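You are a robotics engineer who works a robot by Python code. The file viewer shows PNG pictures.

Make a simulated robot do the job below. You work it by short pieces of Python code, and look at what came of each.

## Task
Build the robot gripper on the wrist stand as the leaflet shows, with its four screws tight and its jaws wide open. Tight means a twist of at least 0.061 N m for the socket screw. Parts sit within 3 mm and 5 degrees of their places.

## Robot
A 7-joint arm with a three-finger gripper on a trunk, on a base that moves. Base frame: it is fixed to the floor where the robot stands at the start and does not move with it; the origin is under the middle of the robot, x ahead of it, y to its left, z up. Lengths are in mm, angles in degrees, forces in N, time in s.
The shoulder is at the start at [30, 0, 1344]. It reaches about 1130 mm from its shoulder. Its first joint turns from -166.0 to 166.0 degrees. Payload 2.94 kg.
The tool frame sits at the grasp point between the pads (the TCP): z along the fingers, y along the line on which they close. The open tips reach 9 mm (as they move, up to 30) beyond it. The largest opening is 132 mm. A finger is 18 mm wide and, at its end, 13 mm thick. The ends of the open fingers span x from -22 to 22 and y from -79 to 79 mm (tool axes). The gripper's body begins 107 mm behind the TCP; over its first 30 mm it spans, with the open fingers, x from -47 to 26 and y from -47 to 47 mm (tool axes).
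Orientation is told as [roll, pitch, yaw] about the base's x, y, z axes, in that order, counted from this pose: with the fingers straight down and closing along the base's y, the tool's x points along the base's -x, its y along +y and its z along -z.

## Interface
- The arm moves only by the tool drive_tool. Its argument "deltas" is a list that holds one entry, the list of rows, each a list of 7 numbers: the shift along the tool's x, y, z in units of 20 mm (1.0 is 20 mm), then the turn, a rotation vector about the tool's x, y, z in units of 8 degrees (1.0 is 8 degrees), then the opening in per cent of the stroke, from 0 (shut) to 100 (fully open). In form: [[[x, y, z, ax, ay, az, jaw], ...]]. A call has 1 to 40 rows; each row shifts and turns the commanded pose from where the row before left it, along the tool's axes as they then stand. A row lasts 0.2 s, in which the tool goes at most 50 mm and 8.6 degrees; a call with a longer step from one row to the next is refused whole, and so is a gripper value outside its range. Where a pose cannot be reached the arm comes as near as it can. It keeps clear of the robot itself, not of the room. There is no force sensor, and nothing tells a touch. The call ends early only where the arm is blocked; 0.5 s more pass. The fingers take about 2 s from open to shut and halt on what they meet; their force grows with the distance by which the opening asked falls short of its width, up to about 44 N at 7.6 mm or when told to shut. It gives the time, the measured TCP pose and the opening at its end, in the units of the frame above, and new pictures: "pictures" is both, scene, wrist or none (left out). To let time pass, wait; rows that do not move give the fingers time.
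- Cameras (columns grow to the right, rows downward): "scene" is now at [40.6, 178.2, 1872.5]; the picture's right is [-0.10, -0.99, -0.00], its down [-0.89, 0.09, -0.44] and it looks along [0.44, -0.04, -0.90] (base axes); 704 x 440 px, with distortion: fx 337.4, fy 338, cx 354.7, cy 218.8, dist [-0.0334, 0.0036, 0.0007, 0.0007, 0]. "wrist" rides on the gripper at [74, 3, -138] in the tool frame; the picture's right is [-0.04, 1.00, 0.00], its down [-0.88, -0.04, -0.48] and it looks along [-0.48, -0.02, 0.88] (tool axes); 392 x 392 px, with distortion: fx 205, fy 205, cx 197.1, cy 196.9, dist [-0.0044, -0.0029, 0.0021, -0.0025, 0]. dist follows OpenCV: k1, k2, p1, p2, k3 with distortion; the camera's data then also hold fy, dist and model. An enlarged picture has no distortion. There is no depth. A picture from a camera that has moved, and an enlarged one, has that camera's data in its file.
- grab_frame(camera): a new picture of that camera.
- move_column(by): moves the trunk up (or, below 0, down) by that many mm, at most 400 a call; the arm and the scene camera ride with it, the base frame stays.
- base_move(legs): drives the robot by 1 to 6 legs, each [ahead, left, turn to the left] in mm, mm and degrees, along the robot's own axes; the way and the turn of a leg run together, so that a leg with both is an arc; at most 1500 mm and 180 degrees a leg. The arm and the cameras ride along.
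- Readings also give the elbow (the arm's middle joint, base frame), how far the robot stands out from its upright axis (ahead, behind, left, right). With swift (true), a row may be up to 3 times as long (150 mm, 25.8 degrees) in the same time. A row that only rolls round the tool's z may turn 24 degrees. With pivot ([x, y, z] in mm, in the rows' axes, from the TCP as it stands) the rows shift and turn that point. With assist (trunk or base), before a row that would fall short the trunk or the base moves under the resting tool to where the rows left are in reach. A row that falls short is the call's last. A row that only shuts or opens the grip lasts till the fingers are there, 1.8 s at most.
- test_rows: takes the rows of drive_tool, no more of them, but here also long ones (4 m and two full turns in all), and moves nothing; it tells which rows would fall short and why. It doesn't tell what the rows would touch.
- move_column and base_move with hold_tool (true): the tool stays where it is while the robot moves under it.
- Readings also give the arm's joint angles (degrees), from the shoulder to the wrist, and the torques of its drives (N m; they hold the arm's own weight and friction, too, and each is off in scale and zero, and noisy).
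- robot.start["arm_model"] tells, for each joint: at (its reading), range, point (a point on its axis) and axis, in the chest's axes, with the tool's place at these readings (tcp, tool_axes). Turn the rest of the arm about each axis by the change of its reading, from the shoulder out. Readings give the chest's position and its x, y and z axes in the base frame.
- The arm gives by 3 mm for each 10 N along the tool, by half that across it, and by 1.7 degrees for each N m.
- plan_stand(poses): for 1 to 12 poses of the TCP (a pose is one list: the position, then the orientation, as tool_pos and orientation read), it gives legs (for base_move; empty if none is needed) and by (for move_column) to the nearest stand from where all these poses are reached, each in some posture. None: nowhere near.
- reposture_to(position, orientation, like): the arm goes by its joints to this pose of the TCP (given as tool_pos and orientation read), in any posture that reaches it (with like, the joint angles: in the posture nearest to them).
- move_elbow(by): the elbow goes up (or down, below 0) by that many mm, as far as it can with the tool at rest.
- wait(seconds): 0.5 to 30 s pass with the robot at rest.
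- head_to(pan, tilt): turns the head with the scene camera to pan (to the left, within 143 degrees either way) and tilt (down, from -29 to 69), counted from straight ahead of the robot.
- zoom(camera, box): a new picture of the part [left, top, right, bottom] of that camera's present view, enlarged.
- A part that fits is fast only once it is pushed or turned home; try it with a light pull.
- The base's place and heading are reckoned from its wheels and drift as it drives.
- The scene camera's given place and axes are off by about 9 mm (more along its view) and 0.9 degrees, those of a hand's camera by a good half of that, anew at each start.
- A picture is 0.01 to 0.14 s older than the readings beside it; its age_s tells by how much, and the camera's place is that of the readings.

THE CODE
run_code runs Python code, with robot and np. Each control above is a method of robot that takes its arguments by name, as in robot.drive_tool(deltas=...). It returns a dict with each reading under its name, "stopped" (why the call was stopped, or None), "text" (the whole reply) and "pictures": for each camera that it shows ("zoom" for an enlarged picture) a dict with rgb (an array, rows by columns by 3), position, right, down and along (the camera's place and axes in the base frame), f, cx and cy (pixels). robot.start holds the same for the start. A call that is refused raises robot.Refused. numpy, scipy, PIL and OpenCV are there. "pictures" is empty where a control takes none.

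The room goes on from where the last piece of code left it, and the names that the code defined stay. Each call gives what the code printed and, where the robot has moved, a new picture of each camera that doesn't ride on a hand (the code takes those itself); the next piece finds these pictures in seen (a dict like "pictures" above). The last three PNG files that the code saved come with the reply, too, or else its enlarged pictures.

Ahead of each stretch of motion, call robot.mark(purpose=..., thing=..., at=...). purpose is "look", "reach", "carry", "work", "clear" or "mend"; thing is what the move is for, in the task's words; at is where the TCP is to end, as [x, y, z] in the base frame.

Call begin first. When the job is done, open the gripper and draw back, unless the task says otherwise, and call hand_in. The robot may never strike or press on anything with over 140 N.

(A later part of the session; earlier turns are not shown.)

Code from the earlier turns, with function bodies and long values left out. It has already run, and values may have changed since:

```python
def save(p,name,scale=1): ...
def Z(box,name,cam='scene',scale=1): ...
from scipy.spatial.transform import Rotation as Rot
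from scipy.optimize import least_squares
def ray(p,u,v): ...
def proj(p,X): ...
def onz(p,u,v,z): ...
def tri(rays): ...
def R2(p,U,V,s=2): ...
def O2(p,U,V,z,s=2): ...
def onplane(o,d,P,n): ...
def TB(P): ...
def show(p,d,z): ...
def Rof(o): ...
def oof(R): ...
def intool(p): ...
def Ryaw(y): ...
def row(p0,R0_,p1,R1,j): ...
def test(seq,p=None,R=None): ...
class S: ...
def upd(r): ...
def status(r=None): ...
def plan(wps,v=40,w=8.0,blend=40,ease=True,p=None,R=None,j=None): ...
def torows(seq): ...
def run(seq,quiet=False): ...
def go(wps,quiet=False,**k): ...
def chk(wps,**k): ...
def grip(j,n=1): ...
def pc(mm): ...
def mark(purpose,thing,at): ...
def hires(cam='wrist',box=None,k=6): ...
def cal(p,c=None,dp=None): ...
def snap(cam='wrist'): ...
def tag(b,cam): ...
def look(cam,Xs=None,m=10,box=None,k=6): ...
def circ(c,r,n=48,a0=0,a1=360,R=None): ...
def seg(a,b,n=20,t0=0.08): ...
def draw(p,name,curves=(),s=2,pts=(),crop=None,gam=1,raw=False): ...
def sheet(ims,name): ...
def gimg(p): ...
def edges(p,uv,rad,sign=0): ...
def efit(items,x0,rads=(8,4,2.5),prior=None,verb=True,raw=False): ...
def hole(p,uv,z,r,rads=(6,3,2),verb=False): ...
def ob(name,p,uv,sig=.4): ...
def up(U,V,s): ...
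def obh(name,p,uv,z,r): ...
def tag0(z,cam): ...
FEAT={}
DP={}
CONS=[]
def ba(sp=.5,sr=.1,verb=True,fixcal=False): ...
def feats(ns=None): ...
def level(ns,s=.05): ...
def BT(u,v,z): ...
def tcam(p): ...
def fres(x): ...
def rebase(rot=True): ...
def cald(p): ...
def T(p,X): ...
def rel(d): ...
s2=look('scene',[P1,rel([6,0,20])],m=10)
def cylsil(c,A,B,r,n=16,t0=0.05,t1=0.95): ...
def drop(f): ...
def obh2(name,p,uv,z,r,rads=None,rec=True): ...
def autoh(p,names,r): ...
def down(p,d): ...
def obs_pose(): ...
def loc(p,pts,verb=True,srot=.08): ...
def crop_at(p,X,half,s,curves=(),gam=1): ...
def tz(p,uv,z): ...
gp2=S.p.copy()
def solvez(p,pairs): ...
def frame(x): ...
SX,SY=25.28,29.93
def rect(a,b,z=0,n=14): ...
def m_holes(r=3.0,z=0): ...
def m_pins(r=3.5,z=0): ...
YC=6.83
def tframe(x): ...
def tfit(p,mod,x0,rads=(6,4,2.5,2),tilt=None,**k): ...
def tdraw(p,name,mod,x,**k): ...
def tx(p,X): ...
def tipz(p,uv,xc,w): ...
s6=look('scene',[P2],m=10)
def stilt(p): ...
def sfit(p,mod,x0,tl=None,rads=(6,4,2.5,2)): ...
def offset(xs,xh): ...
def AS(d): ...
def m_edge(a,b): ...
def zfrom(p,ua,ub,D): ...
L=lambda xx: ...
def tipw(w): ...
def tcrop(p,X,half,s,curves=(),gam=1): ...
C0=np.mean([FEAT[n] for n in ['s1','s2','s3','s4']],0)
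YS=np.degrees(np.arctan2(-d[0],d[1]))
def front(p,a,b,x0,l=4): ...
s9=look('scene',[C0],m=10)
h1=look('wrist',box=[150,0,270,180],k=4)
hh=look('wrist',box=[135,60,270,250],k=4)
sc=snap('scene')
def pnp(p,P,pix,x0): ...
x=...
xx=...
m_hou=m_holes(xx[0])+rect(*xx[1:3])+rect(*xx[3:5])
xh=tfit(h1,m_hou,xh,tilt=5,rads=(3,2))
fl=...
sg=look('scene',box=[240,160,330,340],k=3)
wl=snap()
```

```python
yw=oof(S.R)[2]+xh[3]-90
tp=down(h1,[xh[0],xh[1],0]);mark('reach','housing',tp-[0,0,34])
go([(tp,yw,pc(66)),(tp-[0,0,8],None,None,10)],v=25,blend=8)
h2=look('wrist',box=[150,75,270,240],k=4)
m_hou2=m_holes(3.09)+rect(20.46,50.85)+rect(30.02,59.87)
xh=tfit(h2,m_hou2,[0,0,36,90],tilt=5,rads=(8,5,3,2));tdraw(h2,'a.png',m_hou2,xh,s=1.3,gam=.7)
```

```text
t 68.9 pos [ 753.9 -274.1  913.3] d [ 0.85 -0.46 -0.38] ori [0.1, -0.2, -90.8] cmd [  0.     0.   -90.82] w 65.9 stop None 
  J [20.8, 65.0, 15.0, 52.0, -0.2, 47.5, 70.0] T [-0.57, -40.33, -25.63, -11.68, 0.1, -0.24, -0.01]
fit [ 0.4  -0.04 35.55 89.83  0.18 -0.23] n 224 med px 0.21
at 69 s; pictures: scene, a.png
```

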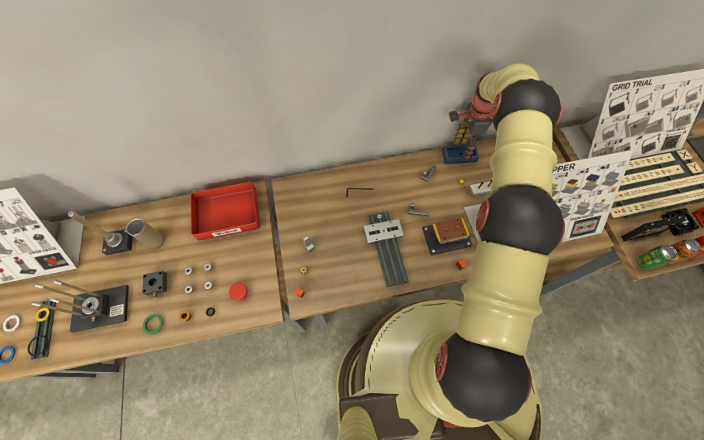

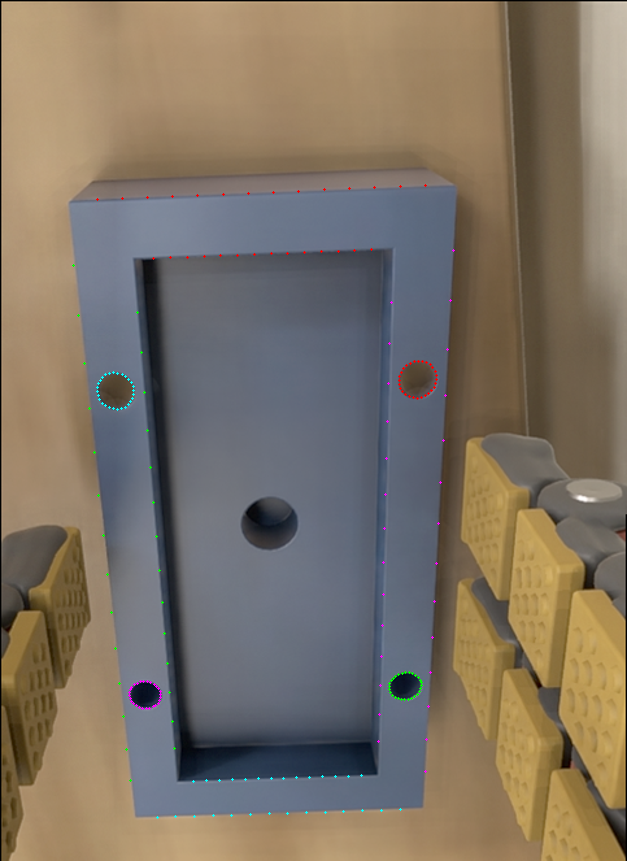

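```python
go([(down(h2,[xh[0],xh[1],xh[2]-10.5]),None,None)],v=15,quiet=True)
grip(pc(54))
tgt=C0+[0,0,22+8+30+10.5+1.2]
mark('carry','housing',tgt-[0,0,18])
go([(S.p+[-4,0,50],None,None,20),(BT(690,-200,990),None,None),(BT(560,-195,995),-85,None),(BT(420,-206,995),YS-90,None),(tgt,None,None,15)],blend=60)
h3=look('wrist',box=[150,60,270,250],k=4);obs_pose()
xh=tfit(h3,m_hou2,[0,0,10.5,90],tilt=5,rads=(8,5,3,2));tdraw(h3,'a.png',m_hou2,xh,s=1.3,gam=.7)
s10=look('scene',[C0+[0,0,20]],m=10);draw(s10,'b.png',s=1.6,gam=.7)
```

```text
t 70.7 pos [ 753.6 -272.9  888.8] d [0.56 0.41 0.17] ori [0.0, -0.2, -90.8] cmd [  0.     0.   -90.82] w 60.0 stop None 
  J [20.7, 67.6, 14.9, 50.2, -0.1, 46.8, 70.1] T [-0.9, -38.96, -25.24, -11.55, -0.21, 0.32, 0.06]
t 75.3 pos [ 440.5 -159.   969.6] d [-0.17 -1.31 -1.03] ori [0.0, -0.2, -82.9] cmd [  0.     0.   -83.04] w 60.0 stop None 
  J [21.1, 20.6, 39.6, 105.5, -0.8, 13.8, 62.5] T [-1.4, -24.42, -19.37, -6.03, -0.07, -0.19, 0.07]
act-cmd [ 0.9  -0.93 -1.12] [ -0.03  -0.28 -82.9 ]
fit [-1.1  -0.14 11.61 89.83  0.11 -0.1 ] n 219 med px 0.24
at 75 s; pictures: scene, a.png, b.png
```

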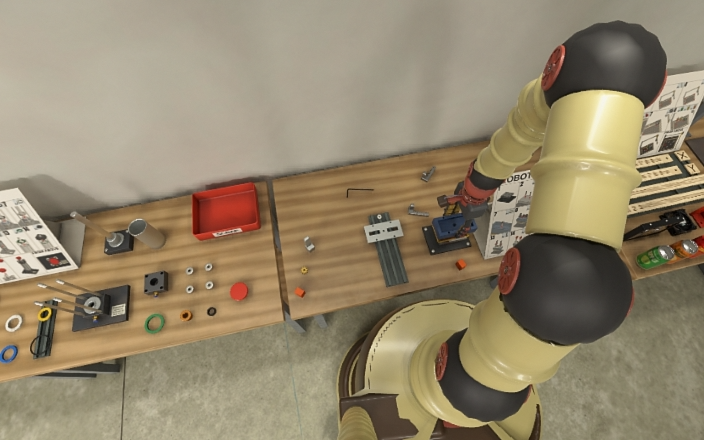

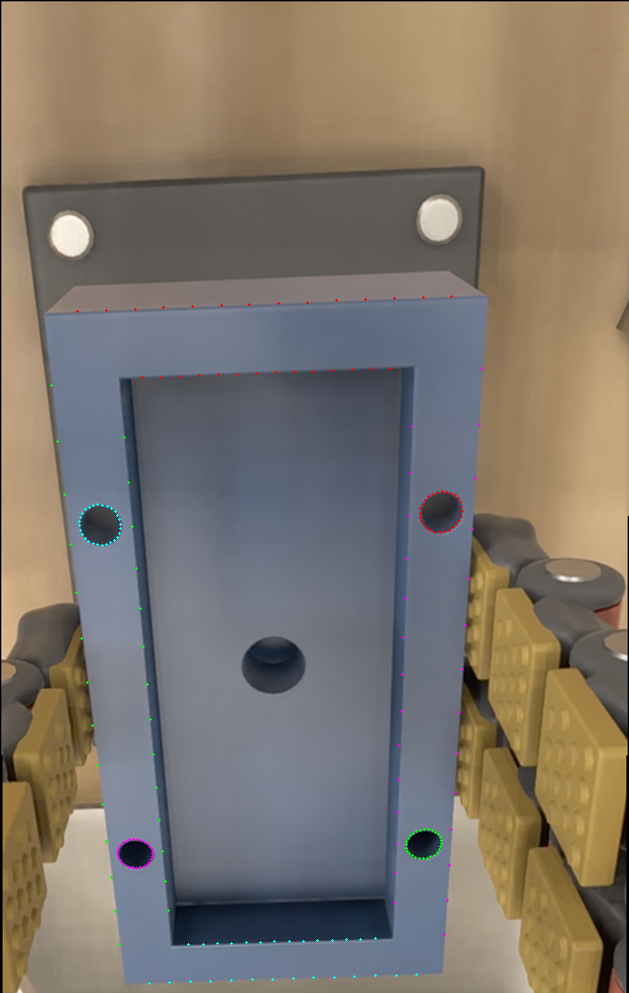

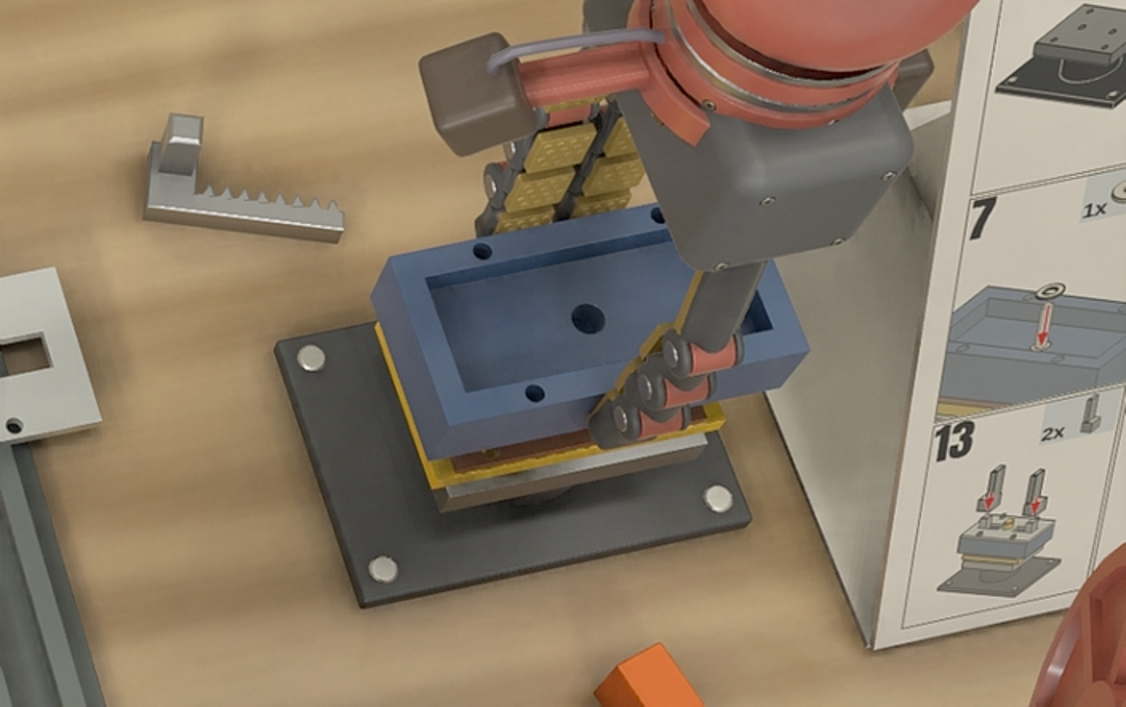

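```python
def blob(p,uv,z,r,name=None):
    u,x=hole(p,uv,z,r,(4,3,2))
    if name: ob(name,p,u,.35)
    print(name,u-uv,x[2]);return u
for n,q in [('b2',(70,235)),('b1',(439,218))]: blob(h3,up(*q,1.3),856.5,4.2,n)
for n,q in [('b2',(383,569)),('b1',(311,358)),('b3',(719,498))]: blob(s10,up(*q,1.6),856.5,4.2,n)
blob(s2,up(446,447,2),856.5,4.2,'b1');blob(s6,up(263,323,1.5),856.5,4.2,'b1');blob(s9,up(960,667,4)+[220,130],856.5,4.2,'b3')
CONS.append(level(['b1','b2','b3'],.1))
ba(sp=.7,sr=.08,verb=False);feats(['b1','b2','b3']);C0=np.mean([FEAT[n] for n in ['s1','s2','s3','s4']],0)
def SA(X): return Rot.from_euler('z',-YS,degrees=True).apply(np.array(X,float)-C0)
print([SA(FEAT[n]) for n in['b1','b2','b3']],DP[('wrist',h3['k'])])
print('pin tops',[SA(onz(cald(s9),*(up(*q,4)+[220,130]),C0[2]+22)) for q in[(428,324),(693,269)]])
print('gasket holes',[SA(onz(cald(s9),*(up(*q,4)+[220,130]),C0[2]+12)) for q in[(262,197),(692,108),(825,452),(387,544)]])
def W(p,X):
    d=DP.get((p['cam'],p['k']),np.zeros(6));return np.array(X,float)@(Rot.from_rotvec(d[3:],degrees=True).as_matrix()@p['tR']).T+p['tp']+d[:3]
hb=SA(W(h3,tframe(xh)([[0,18,-30],[0,-18,-30],[0,0,0]])));print('housing holes (wrist)',hb)
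xw=efit([(cald(s10),lambda x:[frame(x)(C) for C in [circ([SX,SY,0],3.09),circ([-SX,SY,0],3.09),circ([0,0,-12],5.35),seg([30,59.87,0],[-30,59.87,0]),seg([-30,59.87,0],[-30,10,0]),seg([-30,-59.87,0],[-10,-59.87,0]),seg([-30,-59.87,0],[-30,-45,0])]])],np.r_[W(h3,xh[:3]),YS],(3,2),raw=True);print('scene',SA(xw[:3]),xw[3]-YS)
```

```text
b2 [-0.28  0.38] 4.084100054408424
b1 [-0.14  1.34] 4.096763537153829
b2 [ 0.04 -0.13] 4.444547830295971
b1 [-0.03 -0.27] 4.654669877646763
b3 [-0.15  0.01] 4.406271909511648
b1 [-0.14 -0.13] 4.517739347482518
b1 [ 0.38 -0.11] 4.533321942754313
b3 [-0.05 -0.05] 4.462261537525243
b1 [473.24 -93.24 856.54] [ 459.86 -145.53  856.54] +- [0.45 0.4  0.77]
b2 [ 393.84 -103.    856.54] [ 379.86 -146.36  856.54] +- [0.39 0.4  0.76]
b3 [ 408.22 -221.95  856.56] [ 380.87 -266.17  856.56] +- [0.34 0.37 0.77]
[array([ 40.02,  60.1 , -42.39]), array([-39.98,  60.04, -42.39]), array([-40.11, -59.78, -42.37])] [-0.46  0.22 -0.27  0.    0.01  0.01]
pin tops [array([ 0.1 , 18.76, 22.  ]), array([  0.13, -17.46,  22.  ])]
gasket holes [array([25.89, 30.27, 12.  ]), array([ 26.02, -29.61,  12.  ]), array([-24.61, -29.51,  12.  ]), array([-24.65,  30.32,  12.  ])]
housing holes (wrist) [[  0.12  16.07  28.67]
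 [  0.11 -19.93  28.77]
 [  0.09  -1.84  58.72]]
fit [ 441.35 -160.12  956.42    6.95] n 223 med px 0.11
scene [ 0.27 -2.42 57.49] -0.01018877995936407
at 75 s; pictures: none, as the robot has not moved
```

```python
BL=[(FEAT['b1'],4.1),(FEAT['b2'],4.1)]
def where(mod,xh,box,k=4,pts=[[0,0,0]],bl=None,name='a.png',s=1.2):
    p=look('wrist',box=box,k=k);loc(p,bl or BL);x=tfit(p,mod,xh,tilt=5,rads=(6,3,2));print('in stand axes',SA(W(p,tframe(x)(pts))))
    if name: tdraw(p,name,mod,x,s=s,gam=.7)
    return p,x
b=S.p.copy()
go([(b+AS([0,2.55,-2]),None,None,5),(b+AS([0,2.55,-10.5]),None,None,3)],blend=0)
h4,xh=where(m_hou2,xh,[150,60,270,250],pts=[[0,18,-30],[0,-18,-30]],name=None)
```

```text
t 76.8 pos [ 440.8 -156.2  958. ] d [ 0.44 -1.04 -2.13] ori [0.1, -0.4, -82.9] cmd [  0.     0.   -83.04] w 60.0 stop None 
  J [20.7, 21.8, 40.3, 104.8, -1.2, 12.7, 63.4] T [-1.43, -24.58, -19.66, -5.46, 0.11, -0.01, 0.03]
loc dp [-1.14  0.14  0.44  0.    0.02  0.05] res 0.04965540580531069 true-cmd [ 0.85 -0.12 -2.17] true [ 441.22 -155.28  957.96]
fit [-1.09 -0.16 11.65 89.81  0.05 -0.12] n 220 med px 0.28
in stand axes [[  0.64  19.14  17.32]
 [  0.62 -16.86  17.47]]
at 77 s; pictures: scene, 354_zoom.png, 355_zoom.png, 356_zoom.png
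```

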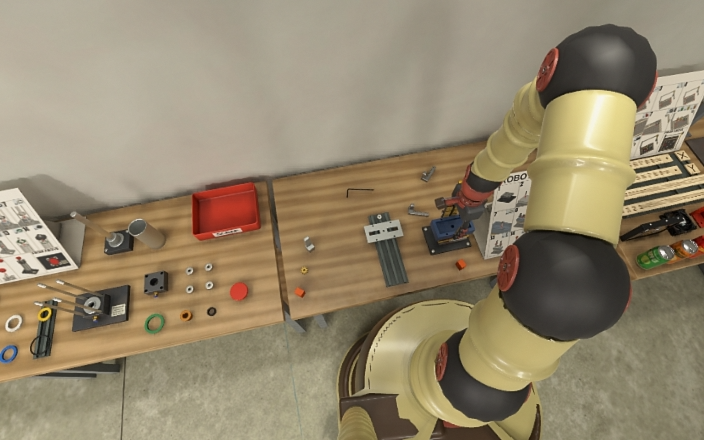

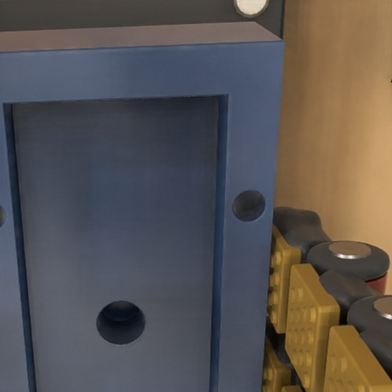

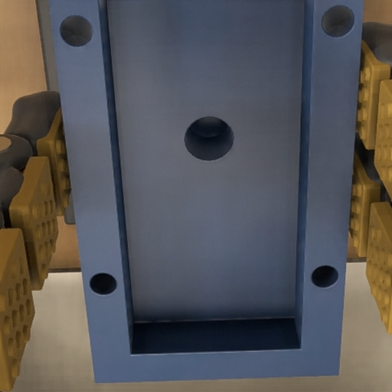

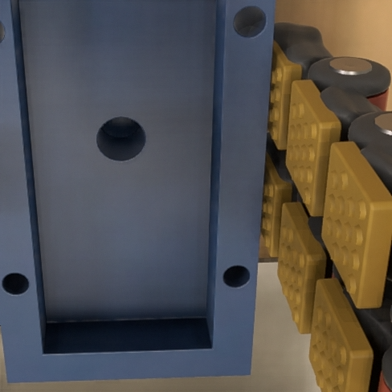

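```python
b=S.p.copy()
go([(b+AS([-.5,-1.0,-2.5]),None,None,2),(b+AS([-.5,-1.0,-7.5]),None,None,3)],blend=0)
h5,xh=where(m_hou2,xh,[150,60,270,250],pts=[[0,18,-30],[0,-18,-30]],name=None)
hz=look('wrist',box=[160,150,245,200]);draw(hz,'a.png',s=2.2,gam=.5)
```

```text
t 78.4 pos [ 440.7 -156.3  952.9] d [ 0.71 -0.09  0.27] ori [0.1, -0.2, -82.9] cmd [  0.     0.   -83.04] w 60.0 stop None 
  J [21.0, 22.5, 40.5, 104.3, -0.2, 12.3, 62.1] T [-0.15, -22.25, -17.15, -4.14, -0.02, -0.01, 0.0]
loc dp [-1.05  1.34  0.54  0.02  0.02  0.05] res 0.04986294323776974 true-cmd [ 0.8  -0.36 -0.1 ] true [ 440.79 -156.57  952.54]
fit [-1.05 -0.16 11.53 89.82  0.13 -0.13] n 220 med px 0.31
in stand axes [[  0.08  18.13  12.09]
 [  0.06 -17.87  12.06]]
at 78 s; pictures: scene, a.png
```

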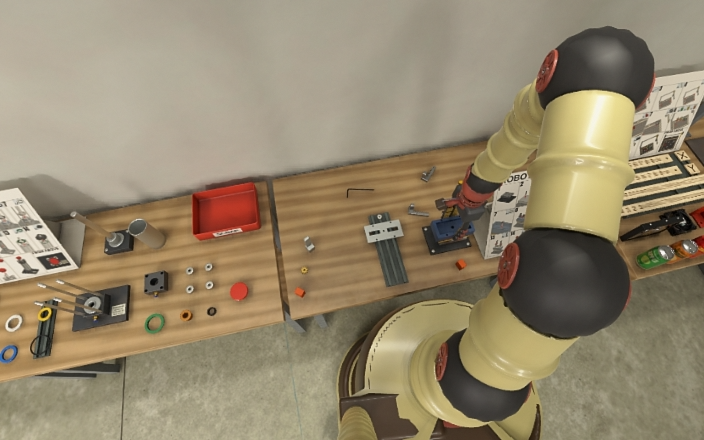

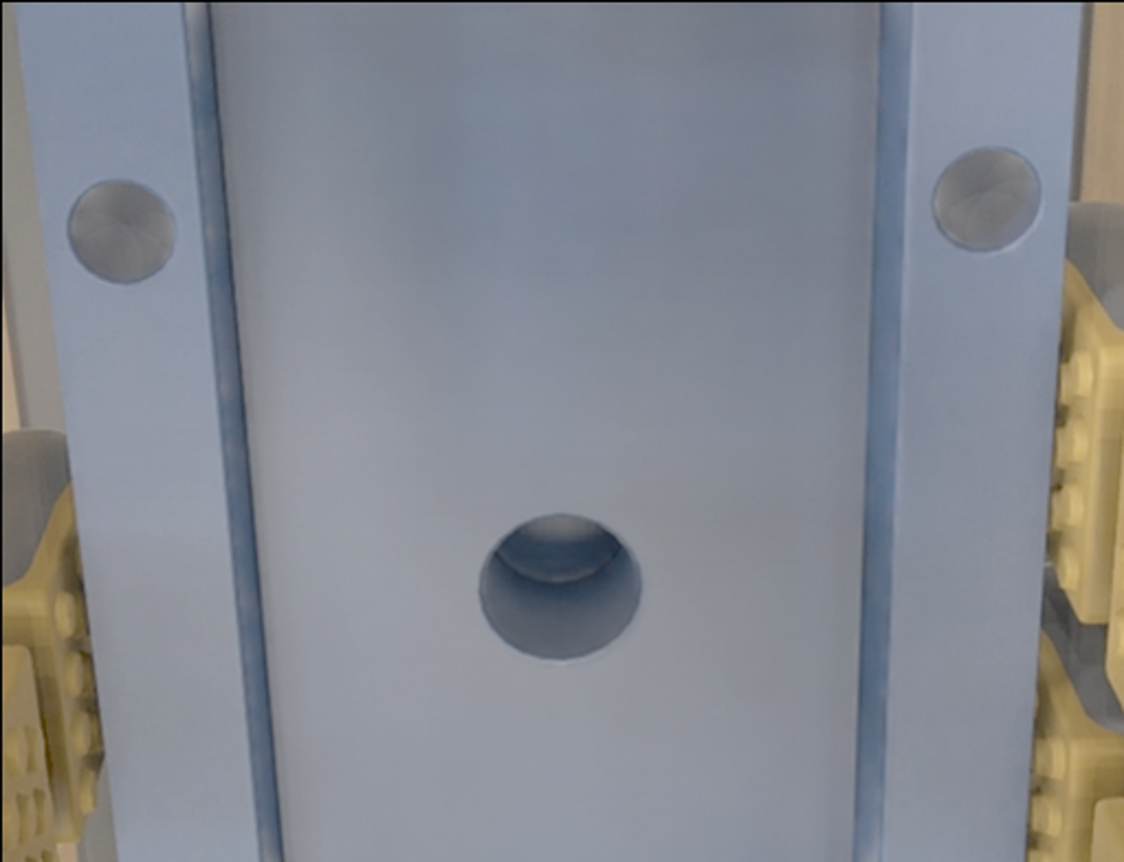

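```python
b=S.p+[0,0,2.0];mark('work','housing',b-[0,0,19])
run([(b,S.R,S.j),(b,S.R,pc(66))],quiet=True)
go([(b-[0,0,19],None,None)],v=10,quiet=True);grip(pc(55))
h6,xh=where(m_hou2,xh-[0,0,19,0,0,0],[140,60,280,260],pts=[[0,18,-30],[0,-18,-30]],name=None)
s11=look('scene',[C0+[0,0,20]],m=10);draw(s11,'b.png',s=3,crop=(180,150,520,400),gam=.7)
```

```text
t 81.3 pos [ 441.1 -158.4  935.4] d [ 1.11 -2.19 -0.23] ori [0.0, 0.0, -83.0] cmd [  0.     0.   -83.04] w 59.5 stop None 
  J [21.1, 24.8, 41.3, 102.7, -0.3, 11.0, 62.2] T [-1.83, -22.24, -16.27, -4.04, -0.14, -0.59, 0.26]
loc dp [-0.33  0.44 -0.31  0.    0.01  0.1 ] res 0.09914156662085816 true-cmd [ 0.85 -0.72 -1.99] true [ 440.84 -156.94  933.65]
fit [-0.45 -0.29 -7.36 89.93  0.04 -0.32] n 208 med px 0.29
in stand axes [[ -0.05  18.34  12.07]
 [ -0.03 -17.66  12.09]]
at 81 s; pictures: scene, b.png
```

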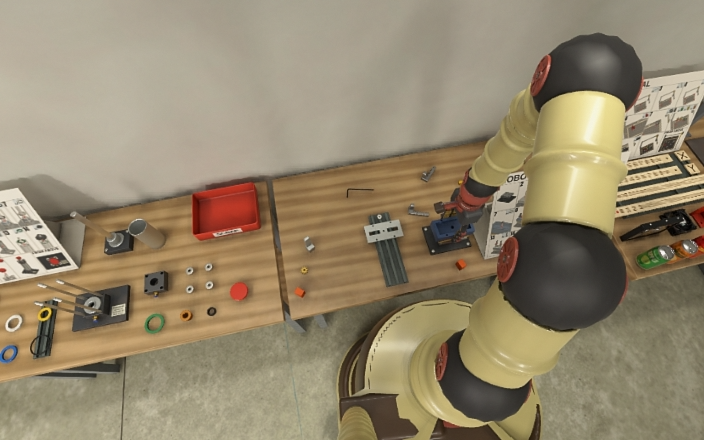

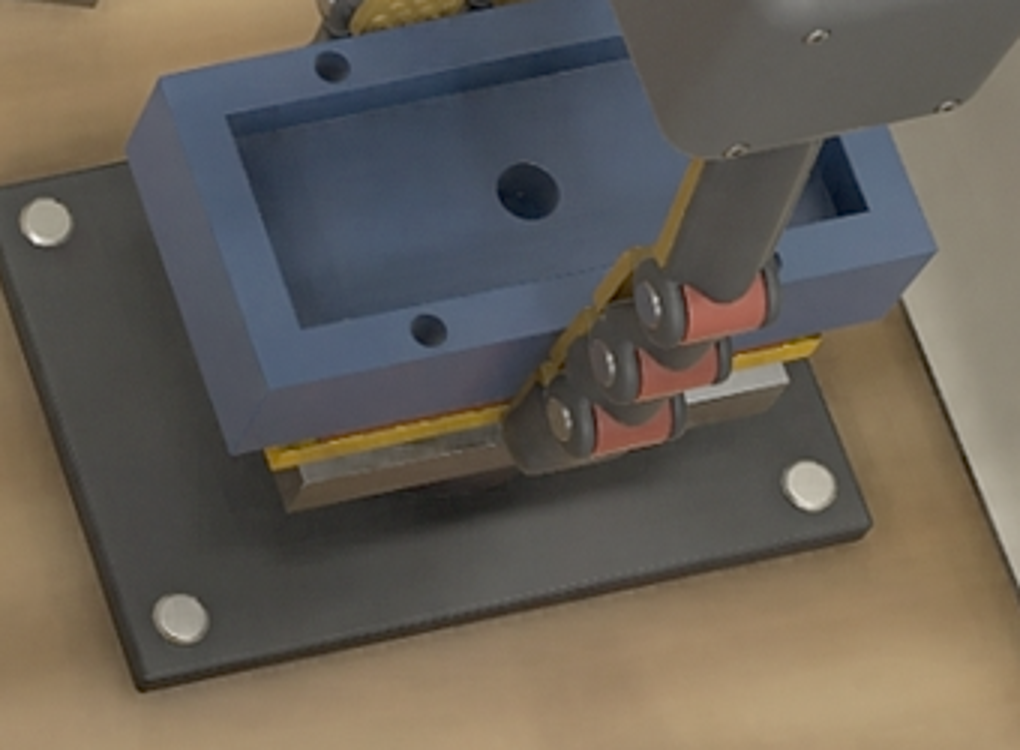

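```python
b=S.p.copy();mark('clear','housing',b+[0,0,50])
run([(b,S.R,pc(68))],quiet=True)
ga=gp2+BT(.3,-34.8,7.5);mark('reach','axle',ga)
go([(b+[0,0,62],None,None,25),(BT(563,-195,1005),-83.6,pc(16)),(np.r_[ga[:2],990],None,None),(ga+[0,0,20],None,None,25)],blend=60)
a1=look('wrist',box=[168,125,233,190]);obs_pose();draw(a1,'a.png',s=2)
```

```text
t 87.3 pos [ 626.7 -513.8  938.3] d [ 1.34 -0.65 -0.2 ] ori [0.0, -0.2, -83.4] cmd [  0.    0.  -83.6] w 15.8 stop None 
  J [40.8, 65.1, 15.1, 48.3, -0.1, 50.9, 42.7] T [-0.46, -39.52, -25.69, -11.99, 0.03, -0.16, -0.01]
act-cmd [ 0.71  0.3  -1.06] [ -0.09  -0.14 -83.45]
at 87 s; pictures: scene, a.png
```

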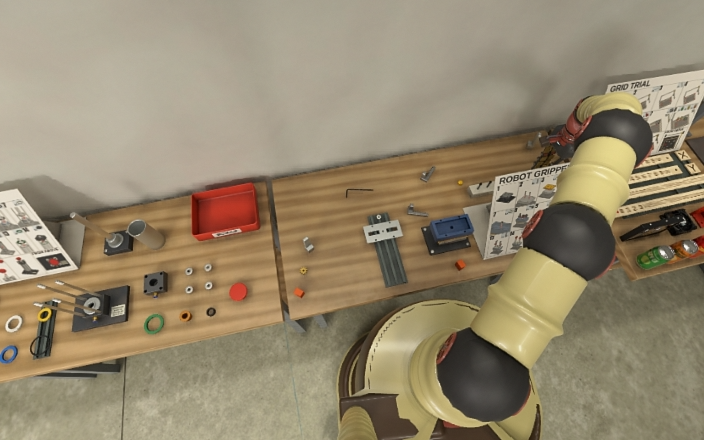

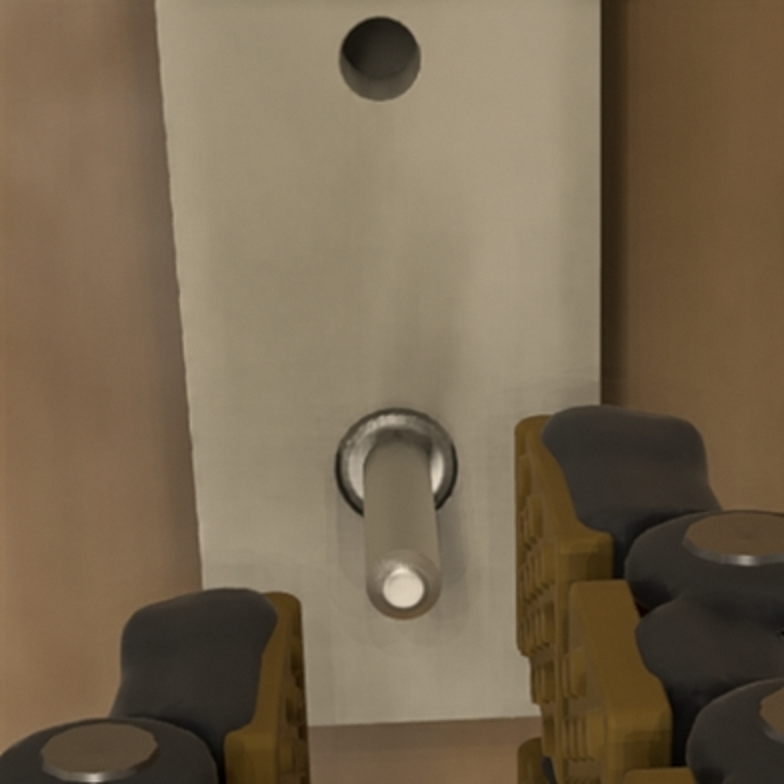

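```python
a=tz(a1,up(403,586,2),37.3);b=tz(a1,up(396,465,2),65.7);print(a,b,tz(a1,up(380,58,2),65.7))
d=np.array([6.0,0]);dd=(a[:2]+b[:2])/2-d;assert np.abs(dd).max()<2
go([(down(a1,np.r_[dd,8]),None,None),(down(a1,np.r_[dd,20]),None,None)],v=15,blend=3,quiet=True)
grip(pc(2))
CMDOFF=np.array([.8,-.5,-1.9])
tgt=C0+[0,0,30+58.5+8]-Ryaw(-83.6)@[6,0,0]-CMDOFF
mark('carry','axle',tgt-[0,0,21])
go([(S.p+[0,0,25],None,None,12),(S.p+[0,0,90],None,None),(BT(563,-200,1025),None,None),(BT(421,-212,1025),None,None),(tgt,None,None,15)],blend=60)
a2=look('wrist',box=[150,90,260,220]);s12=look('scene',[C0+[0,0,40]],m=10);obs_pose()
draw(a2,'a.png',s=1.5,gam=.7);draw(s12,'b.png',crop=(250,120,450,320),s=4,gam=.7)
```

```text
[ 5.75 -0.25 37.3 ] [ 5.68 -0.13 65.7 ] [40.52 -0.35 65.7 ]
t 89.3 pos [ 626.6 -514.6  918.7] d [ 1.43 -1.09  0.2 ] ori [-0.1, -0.2, -83.4] cmd [  0.    0.  -83.6] w 6.0 stop None 
  J [40.8, 67.3, 15.0, 46.9, -0.1, 50.4, 42.7] T [-0.9, -40.14, -25.8, -12.05, 0.03, -0.12, 0.05]
t 94.3 pos [ 442.  -164.   996.9] d [ 1.34 -0.79 -0.43] ori [0.0, 0.0, -83.3] cmd [  0.    0.  -83.6] w 5.6 stop None 
  J [21.9, 16.9, 40.7, 105.1, 0.2, 17.0, 61.4] T [-0.48, -22.17, -18.51, -6.18, 0.05, -0.19, 0.01]
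act-cmd [ 1.7  -0.95 -0.49] [  0.02   0.02 -83.55]
at 94 s; pictures: scene, a.png, b.png
```

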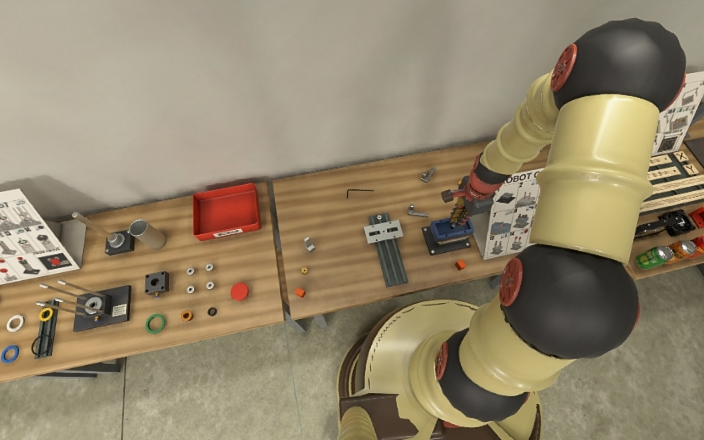

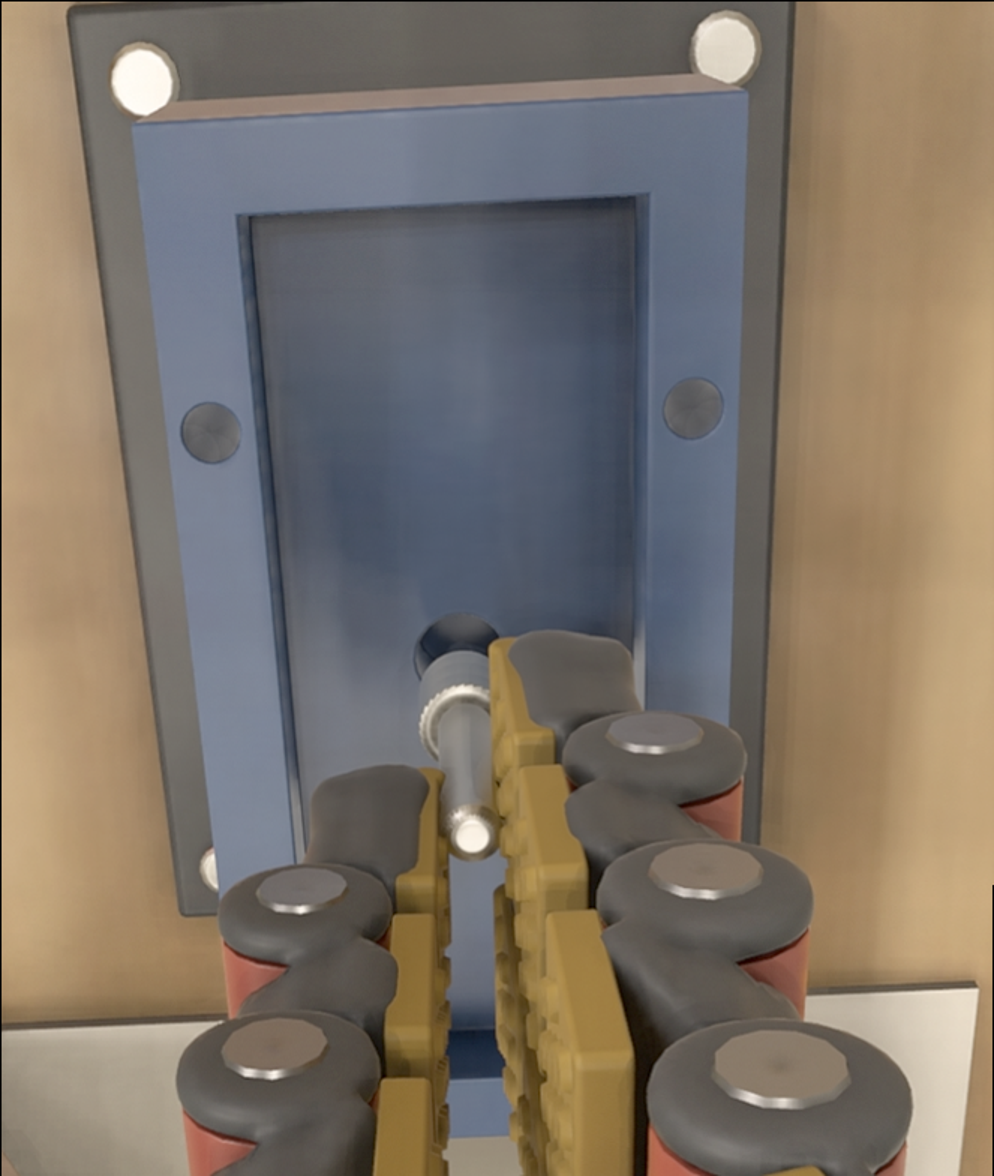

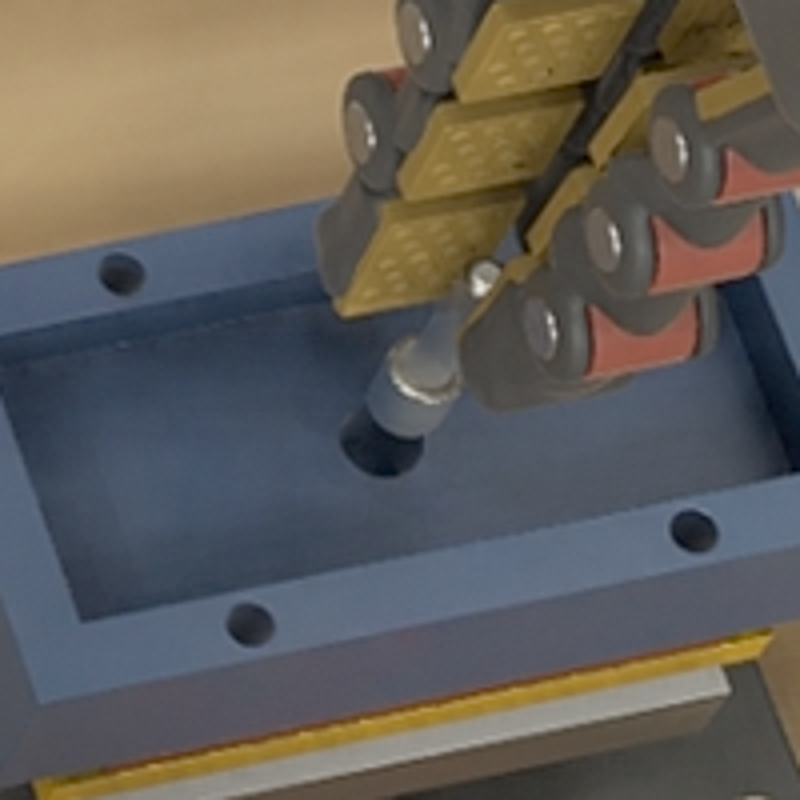

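```python
def AW(d): return C0+AS(d)
HO=np.array([-.04,.34,42.07])
def HH(i,j,z=0): return AW(HO+[i*SX,j*SY,z])
loc(a2,[(HH(1,1),3.09),(HH(-1,1),3.09)]);loc(s12,[(HH(1,1),3.05),(HH(-1,1),3.05),(HH(-1,-1),3.05)])
def tri2(p,uv,s,uv2):
    X,e=tri([ray(cald(p),*uv),ray(cald(s),*uv2)]);return SA(X),round(e[0],2)
print('top',tri2(a2,up(470,835,1.5),s12,up(485,276,4)+[250,120]))
# lower rim of the collar
def arcs(c,X,r,half=70,far=True,n=20):
    d=X-c['position'];a=np.degrees(np.arctan2(d[1],d[0]))+(0 if far else 180);return circ(X,r,n,a-half,a+half)
ca,cs=cald(a2),cald(s12)
x0=np.r_[AW([0,.3,38])]
xb=efit([(ca,lambda x:[circ(x,5,20,YS+90-30,YS+90+85)]),(cs,lambda x:[arcs(cs,x,5,80,False)])],x0,(5,3,2),raw=True);print('collar bottom',SA(xb))
xo=efit([(ca,lambda x:[circ(x[:3],x[3],20,YS+90-40,YS+90+85)]),(cs,lambda x:[arcs(cs,x[:3],x[3],90,False)])],np.r_[AW([0,.3,30]),5.3],(4,3,2),raw=True);print('bore',SA(xo[:3]),xo[3])
sheet([crop_at(a2,xb,60,6,[circ(xb,5),circ(xo[:3],xo[3])],.6),crop_at(s12,xb,36,10,[circ(xb,5),circ(xo[:3],xo[3])],.6)],'a.png')
```

```text
loc dp [-0.89  0.42  0.02  0.    0.01  0.04] res 0.04044901862204142 true-cmd [ 0.81 -0.53 -0.47] true [ 441.47 -163.75  996.86]
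loc dp [ 0.11  0.06  0.08  0.01 -0.01 -0.03] res 0.08573953627660558 true-cmd [-395.56  345.37  881.55] true [  45.11  182.16 1878.88]
top (array([-0.29,  0.54, 80.85]), np.float64(0.22))
fit [ 441.62 -156.14  939.56] n 23 med px 0.91
collar bottom [ 1.01  1.5  40.64]
fit [ 440.82 -157.49  928.58    5.22] n 39 med px 0.13
bore [ 0.06  0.26 29.65] 5.2229200817239745
at 94 s; pictures: a.png
```

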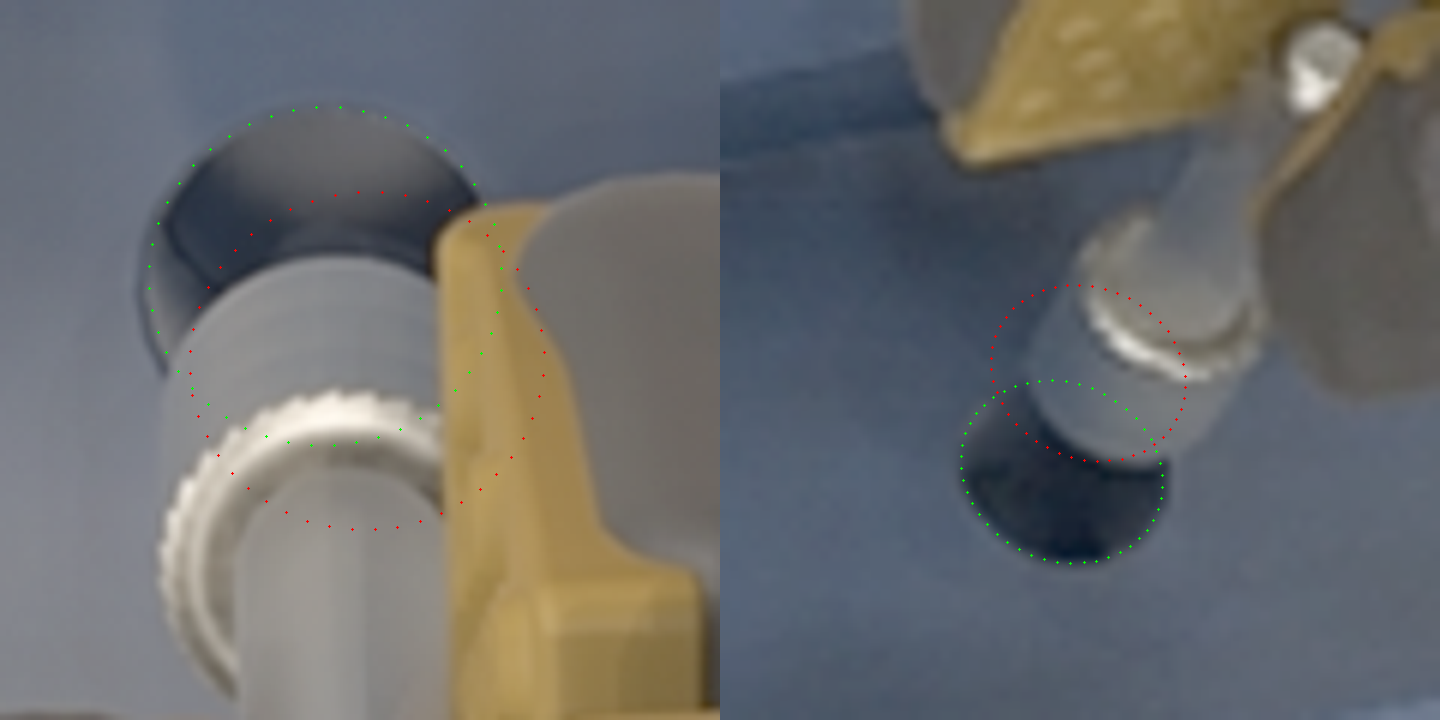

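```python
ua=proj(ca,xb)[0]+np.array([340-367,423-360])/6;us=proj(cs,xb)[0]+np.array([1122-1088,378-373])/10
print(tri2(a2,ua,s12,us));X0=AW(tri2(a2,ua,s12,us)[0])
xb=efit([(ca,lambda x:[circ(x,5,20,YS+90-25,YS+90+70)]),(cs,lambda x:[arcs(cs,x,5,70,False)])],X0,(2,1.5),raw=True);print('collar bottom',SA(xb))
sheet([crop_at(a2,xb,60,4,[circ(xb,5)],.6),crop_at(s12,xb,30,8,[circ(xb,5)],.6)],'a.png')
```

```text
(array([ 0.19, -0.04, 41.12]), np.float64(0.11))
fit [ 440.83 -157.58  940.92] n 40 med px 0.08
collar bottom [ 0.06  0.17 41.99]
at 94 s; pictures: a.png
```

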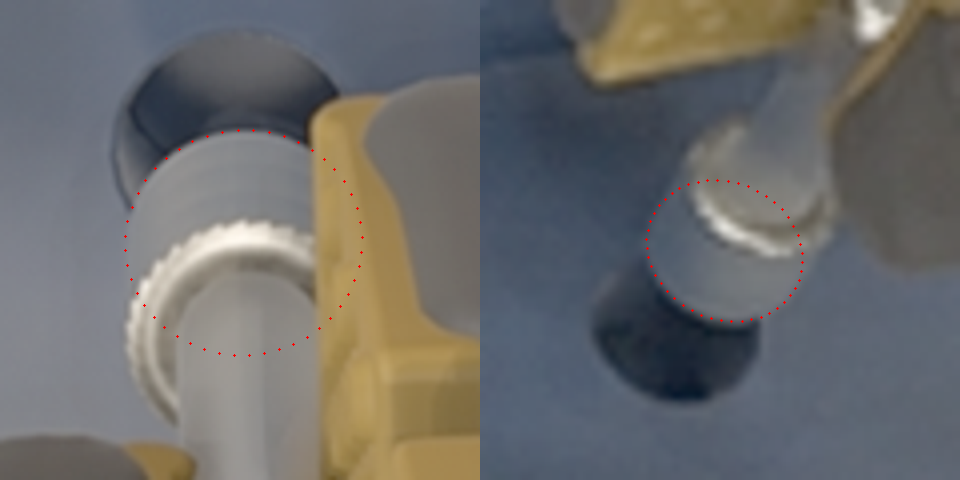

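```python
b=S.p.copy();LH=[(HH(1,1),3.09),(HH(-1,1),3.09)]
go([(b+AS([0,.1,-9]),None,None,8),(b+AS([0,.1,-16]),None,None,3)],blend=0)
a3=look('wrist',box=[160,125,245,190]);loc(a3,LH);draw(a3,'a.png',s=1.6,gam=.7)
```

```text
t 95.7 pos [ 441.9 -164.3  980.3] d [ 1.25 -1.18 -1.03] ori [0.0, 0.0, -83.3] cmd [  0.    0.  -83.6] w 5.6 stop None 
  J [22.0, 18.8, 41.6, 104.0, 0.3, 15.5, 61.1] T [-1.12, -23.58, -18.57, -5.35, -0.11, -0.24, 0.06]
loc dp [-0.59  0.4   1.29  0.01 -0.01 -0.05] res 0.05200725326409383 true-cmd [ 0.58 -1.01 -1.34] true [ 441.24 -164.12  979.99]
at 96 s; pictures: scene, a.png
```

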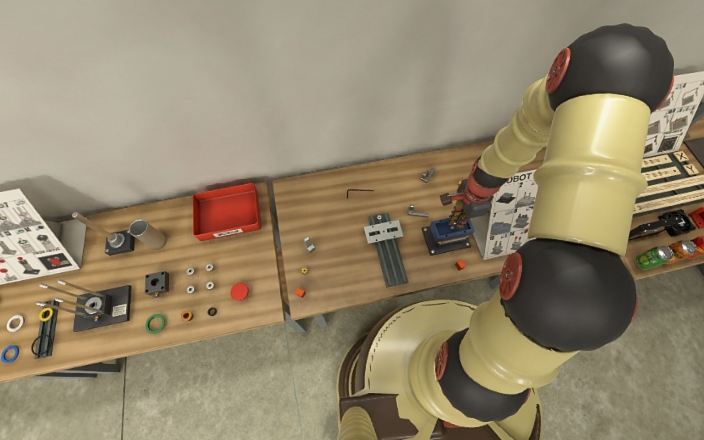

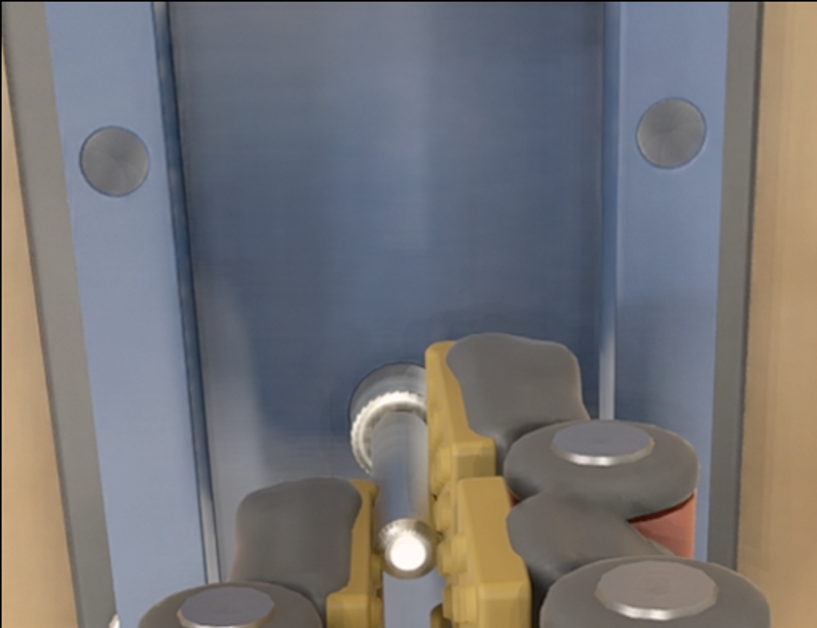

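```python
mark('work','axle',S.p-[0,0,6.5])
go([(S.p-[0,0,10.5],None,None,4)])
a4=look('wrist',box=[160,125,245,190]);loc(a4,LH);draw(a4,'a.png',s=1.6,gam=.7)
swa=look('scene',[[532,52,860]],m=10);draw(swa,'b.png',crop=(260,140,440,290),s=5)
```

```text
t 96.9 pos [ 442.1 -164.9  974.1] d [ 1.45 -1.78  3.27] ori [-0.1, 0.1, -83.3] cmd [  0.    0.  -83.6] w 5.6 stop None 
  J [22.0, 19.8, 41.8, 103.2, 0.6, 15.2, 60.8] T [-0.85, -17.96, -15.21, -5.17, 0.11, -0.83, 0.01]
bad hole [ 462.18 -124.65  941.  ] [ 462.75 -124.3     4.01]
loc dp [-1.81  0.04  0.18  0.    0.01  0.01] res 0.01011438563568845 true-cmd [ 0.76 -1.08  1.7 ] true [ 441.41 -164.19  972.52]
at 97 s; pictures: scene, a.png, b.png
```

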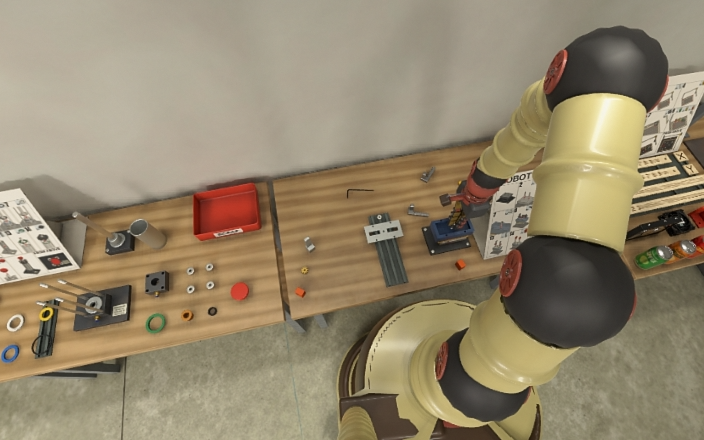

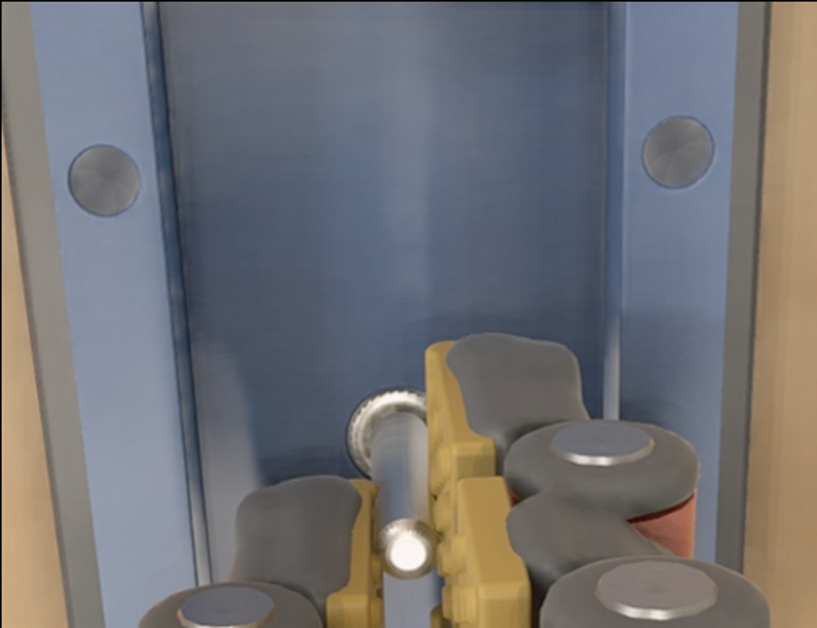

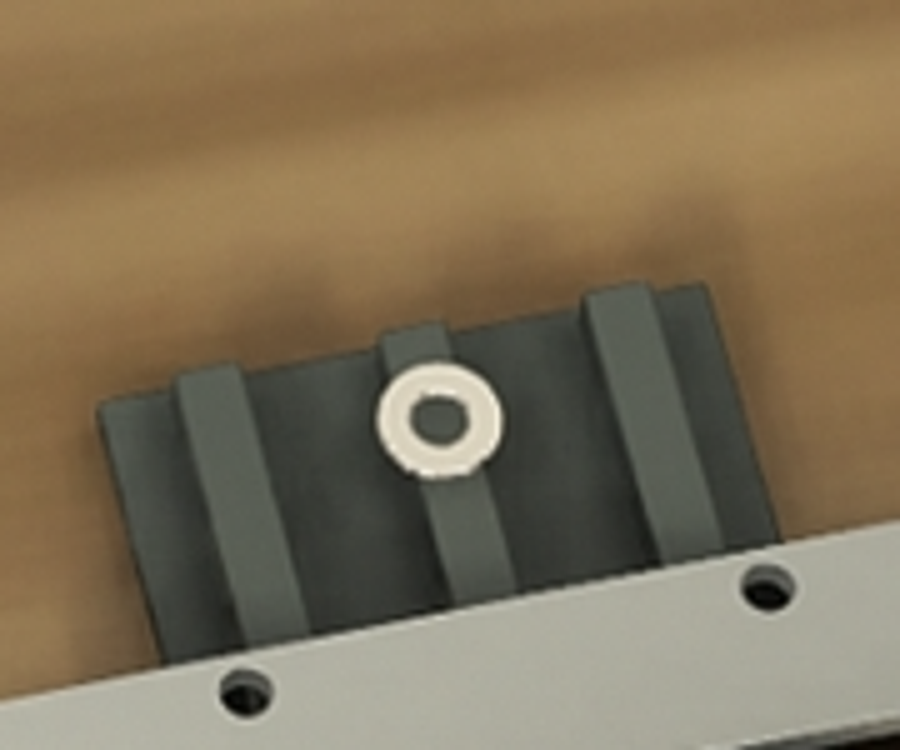

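```python
b=S.p+[0,0,3];axle_cmd=b.copy();mark('clear','axle',b+[0,0,25])
run([(b,S.R,S.j),(b,S.R,pc(17.5))],quiet=True)
Wp=onz(cal(swa),*(up(440,420,5)+[260,140]),860.5);print(Wp,TB(Wp))
mark('reach','washer',Wp+[0,0,25])
go([(b+[0,0,25],None,None,20),(b+[30,90,30],-45,None),(Wp+[0,0,90]-CMDOFF,YC,None),(Wp+[0,0,40]-CMDOFF,None,None,20)],blend=40)
wa=look('wrist',box=[150,125,255,215]);obs_pose();draw(wa,'a.png',s=1.8)
```

```text
[530.37  54.31 860.5 ] [533.12  -5.28 860.5 ]
t 102.2 pos [530.5  53.6 901.8] d [ 0.93 -1.21 -0.6 ] ori [-0.1, -0.2, 7.1] cmd [0.   0.   6.83] w 18.0 stop None 
  J [-6.1, 32.0, 41.4, 90.9, -0.3, 15.3, -0.7] T [-0.36, -26.62, -19.23, -5.65, 0.05, 0.0, 0.02]
act-cmd [-0.11 -1.05 -0.96] [-0.23 -0.05  6.9 ]
at 102 s; pictures: scene, a.png
```

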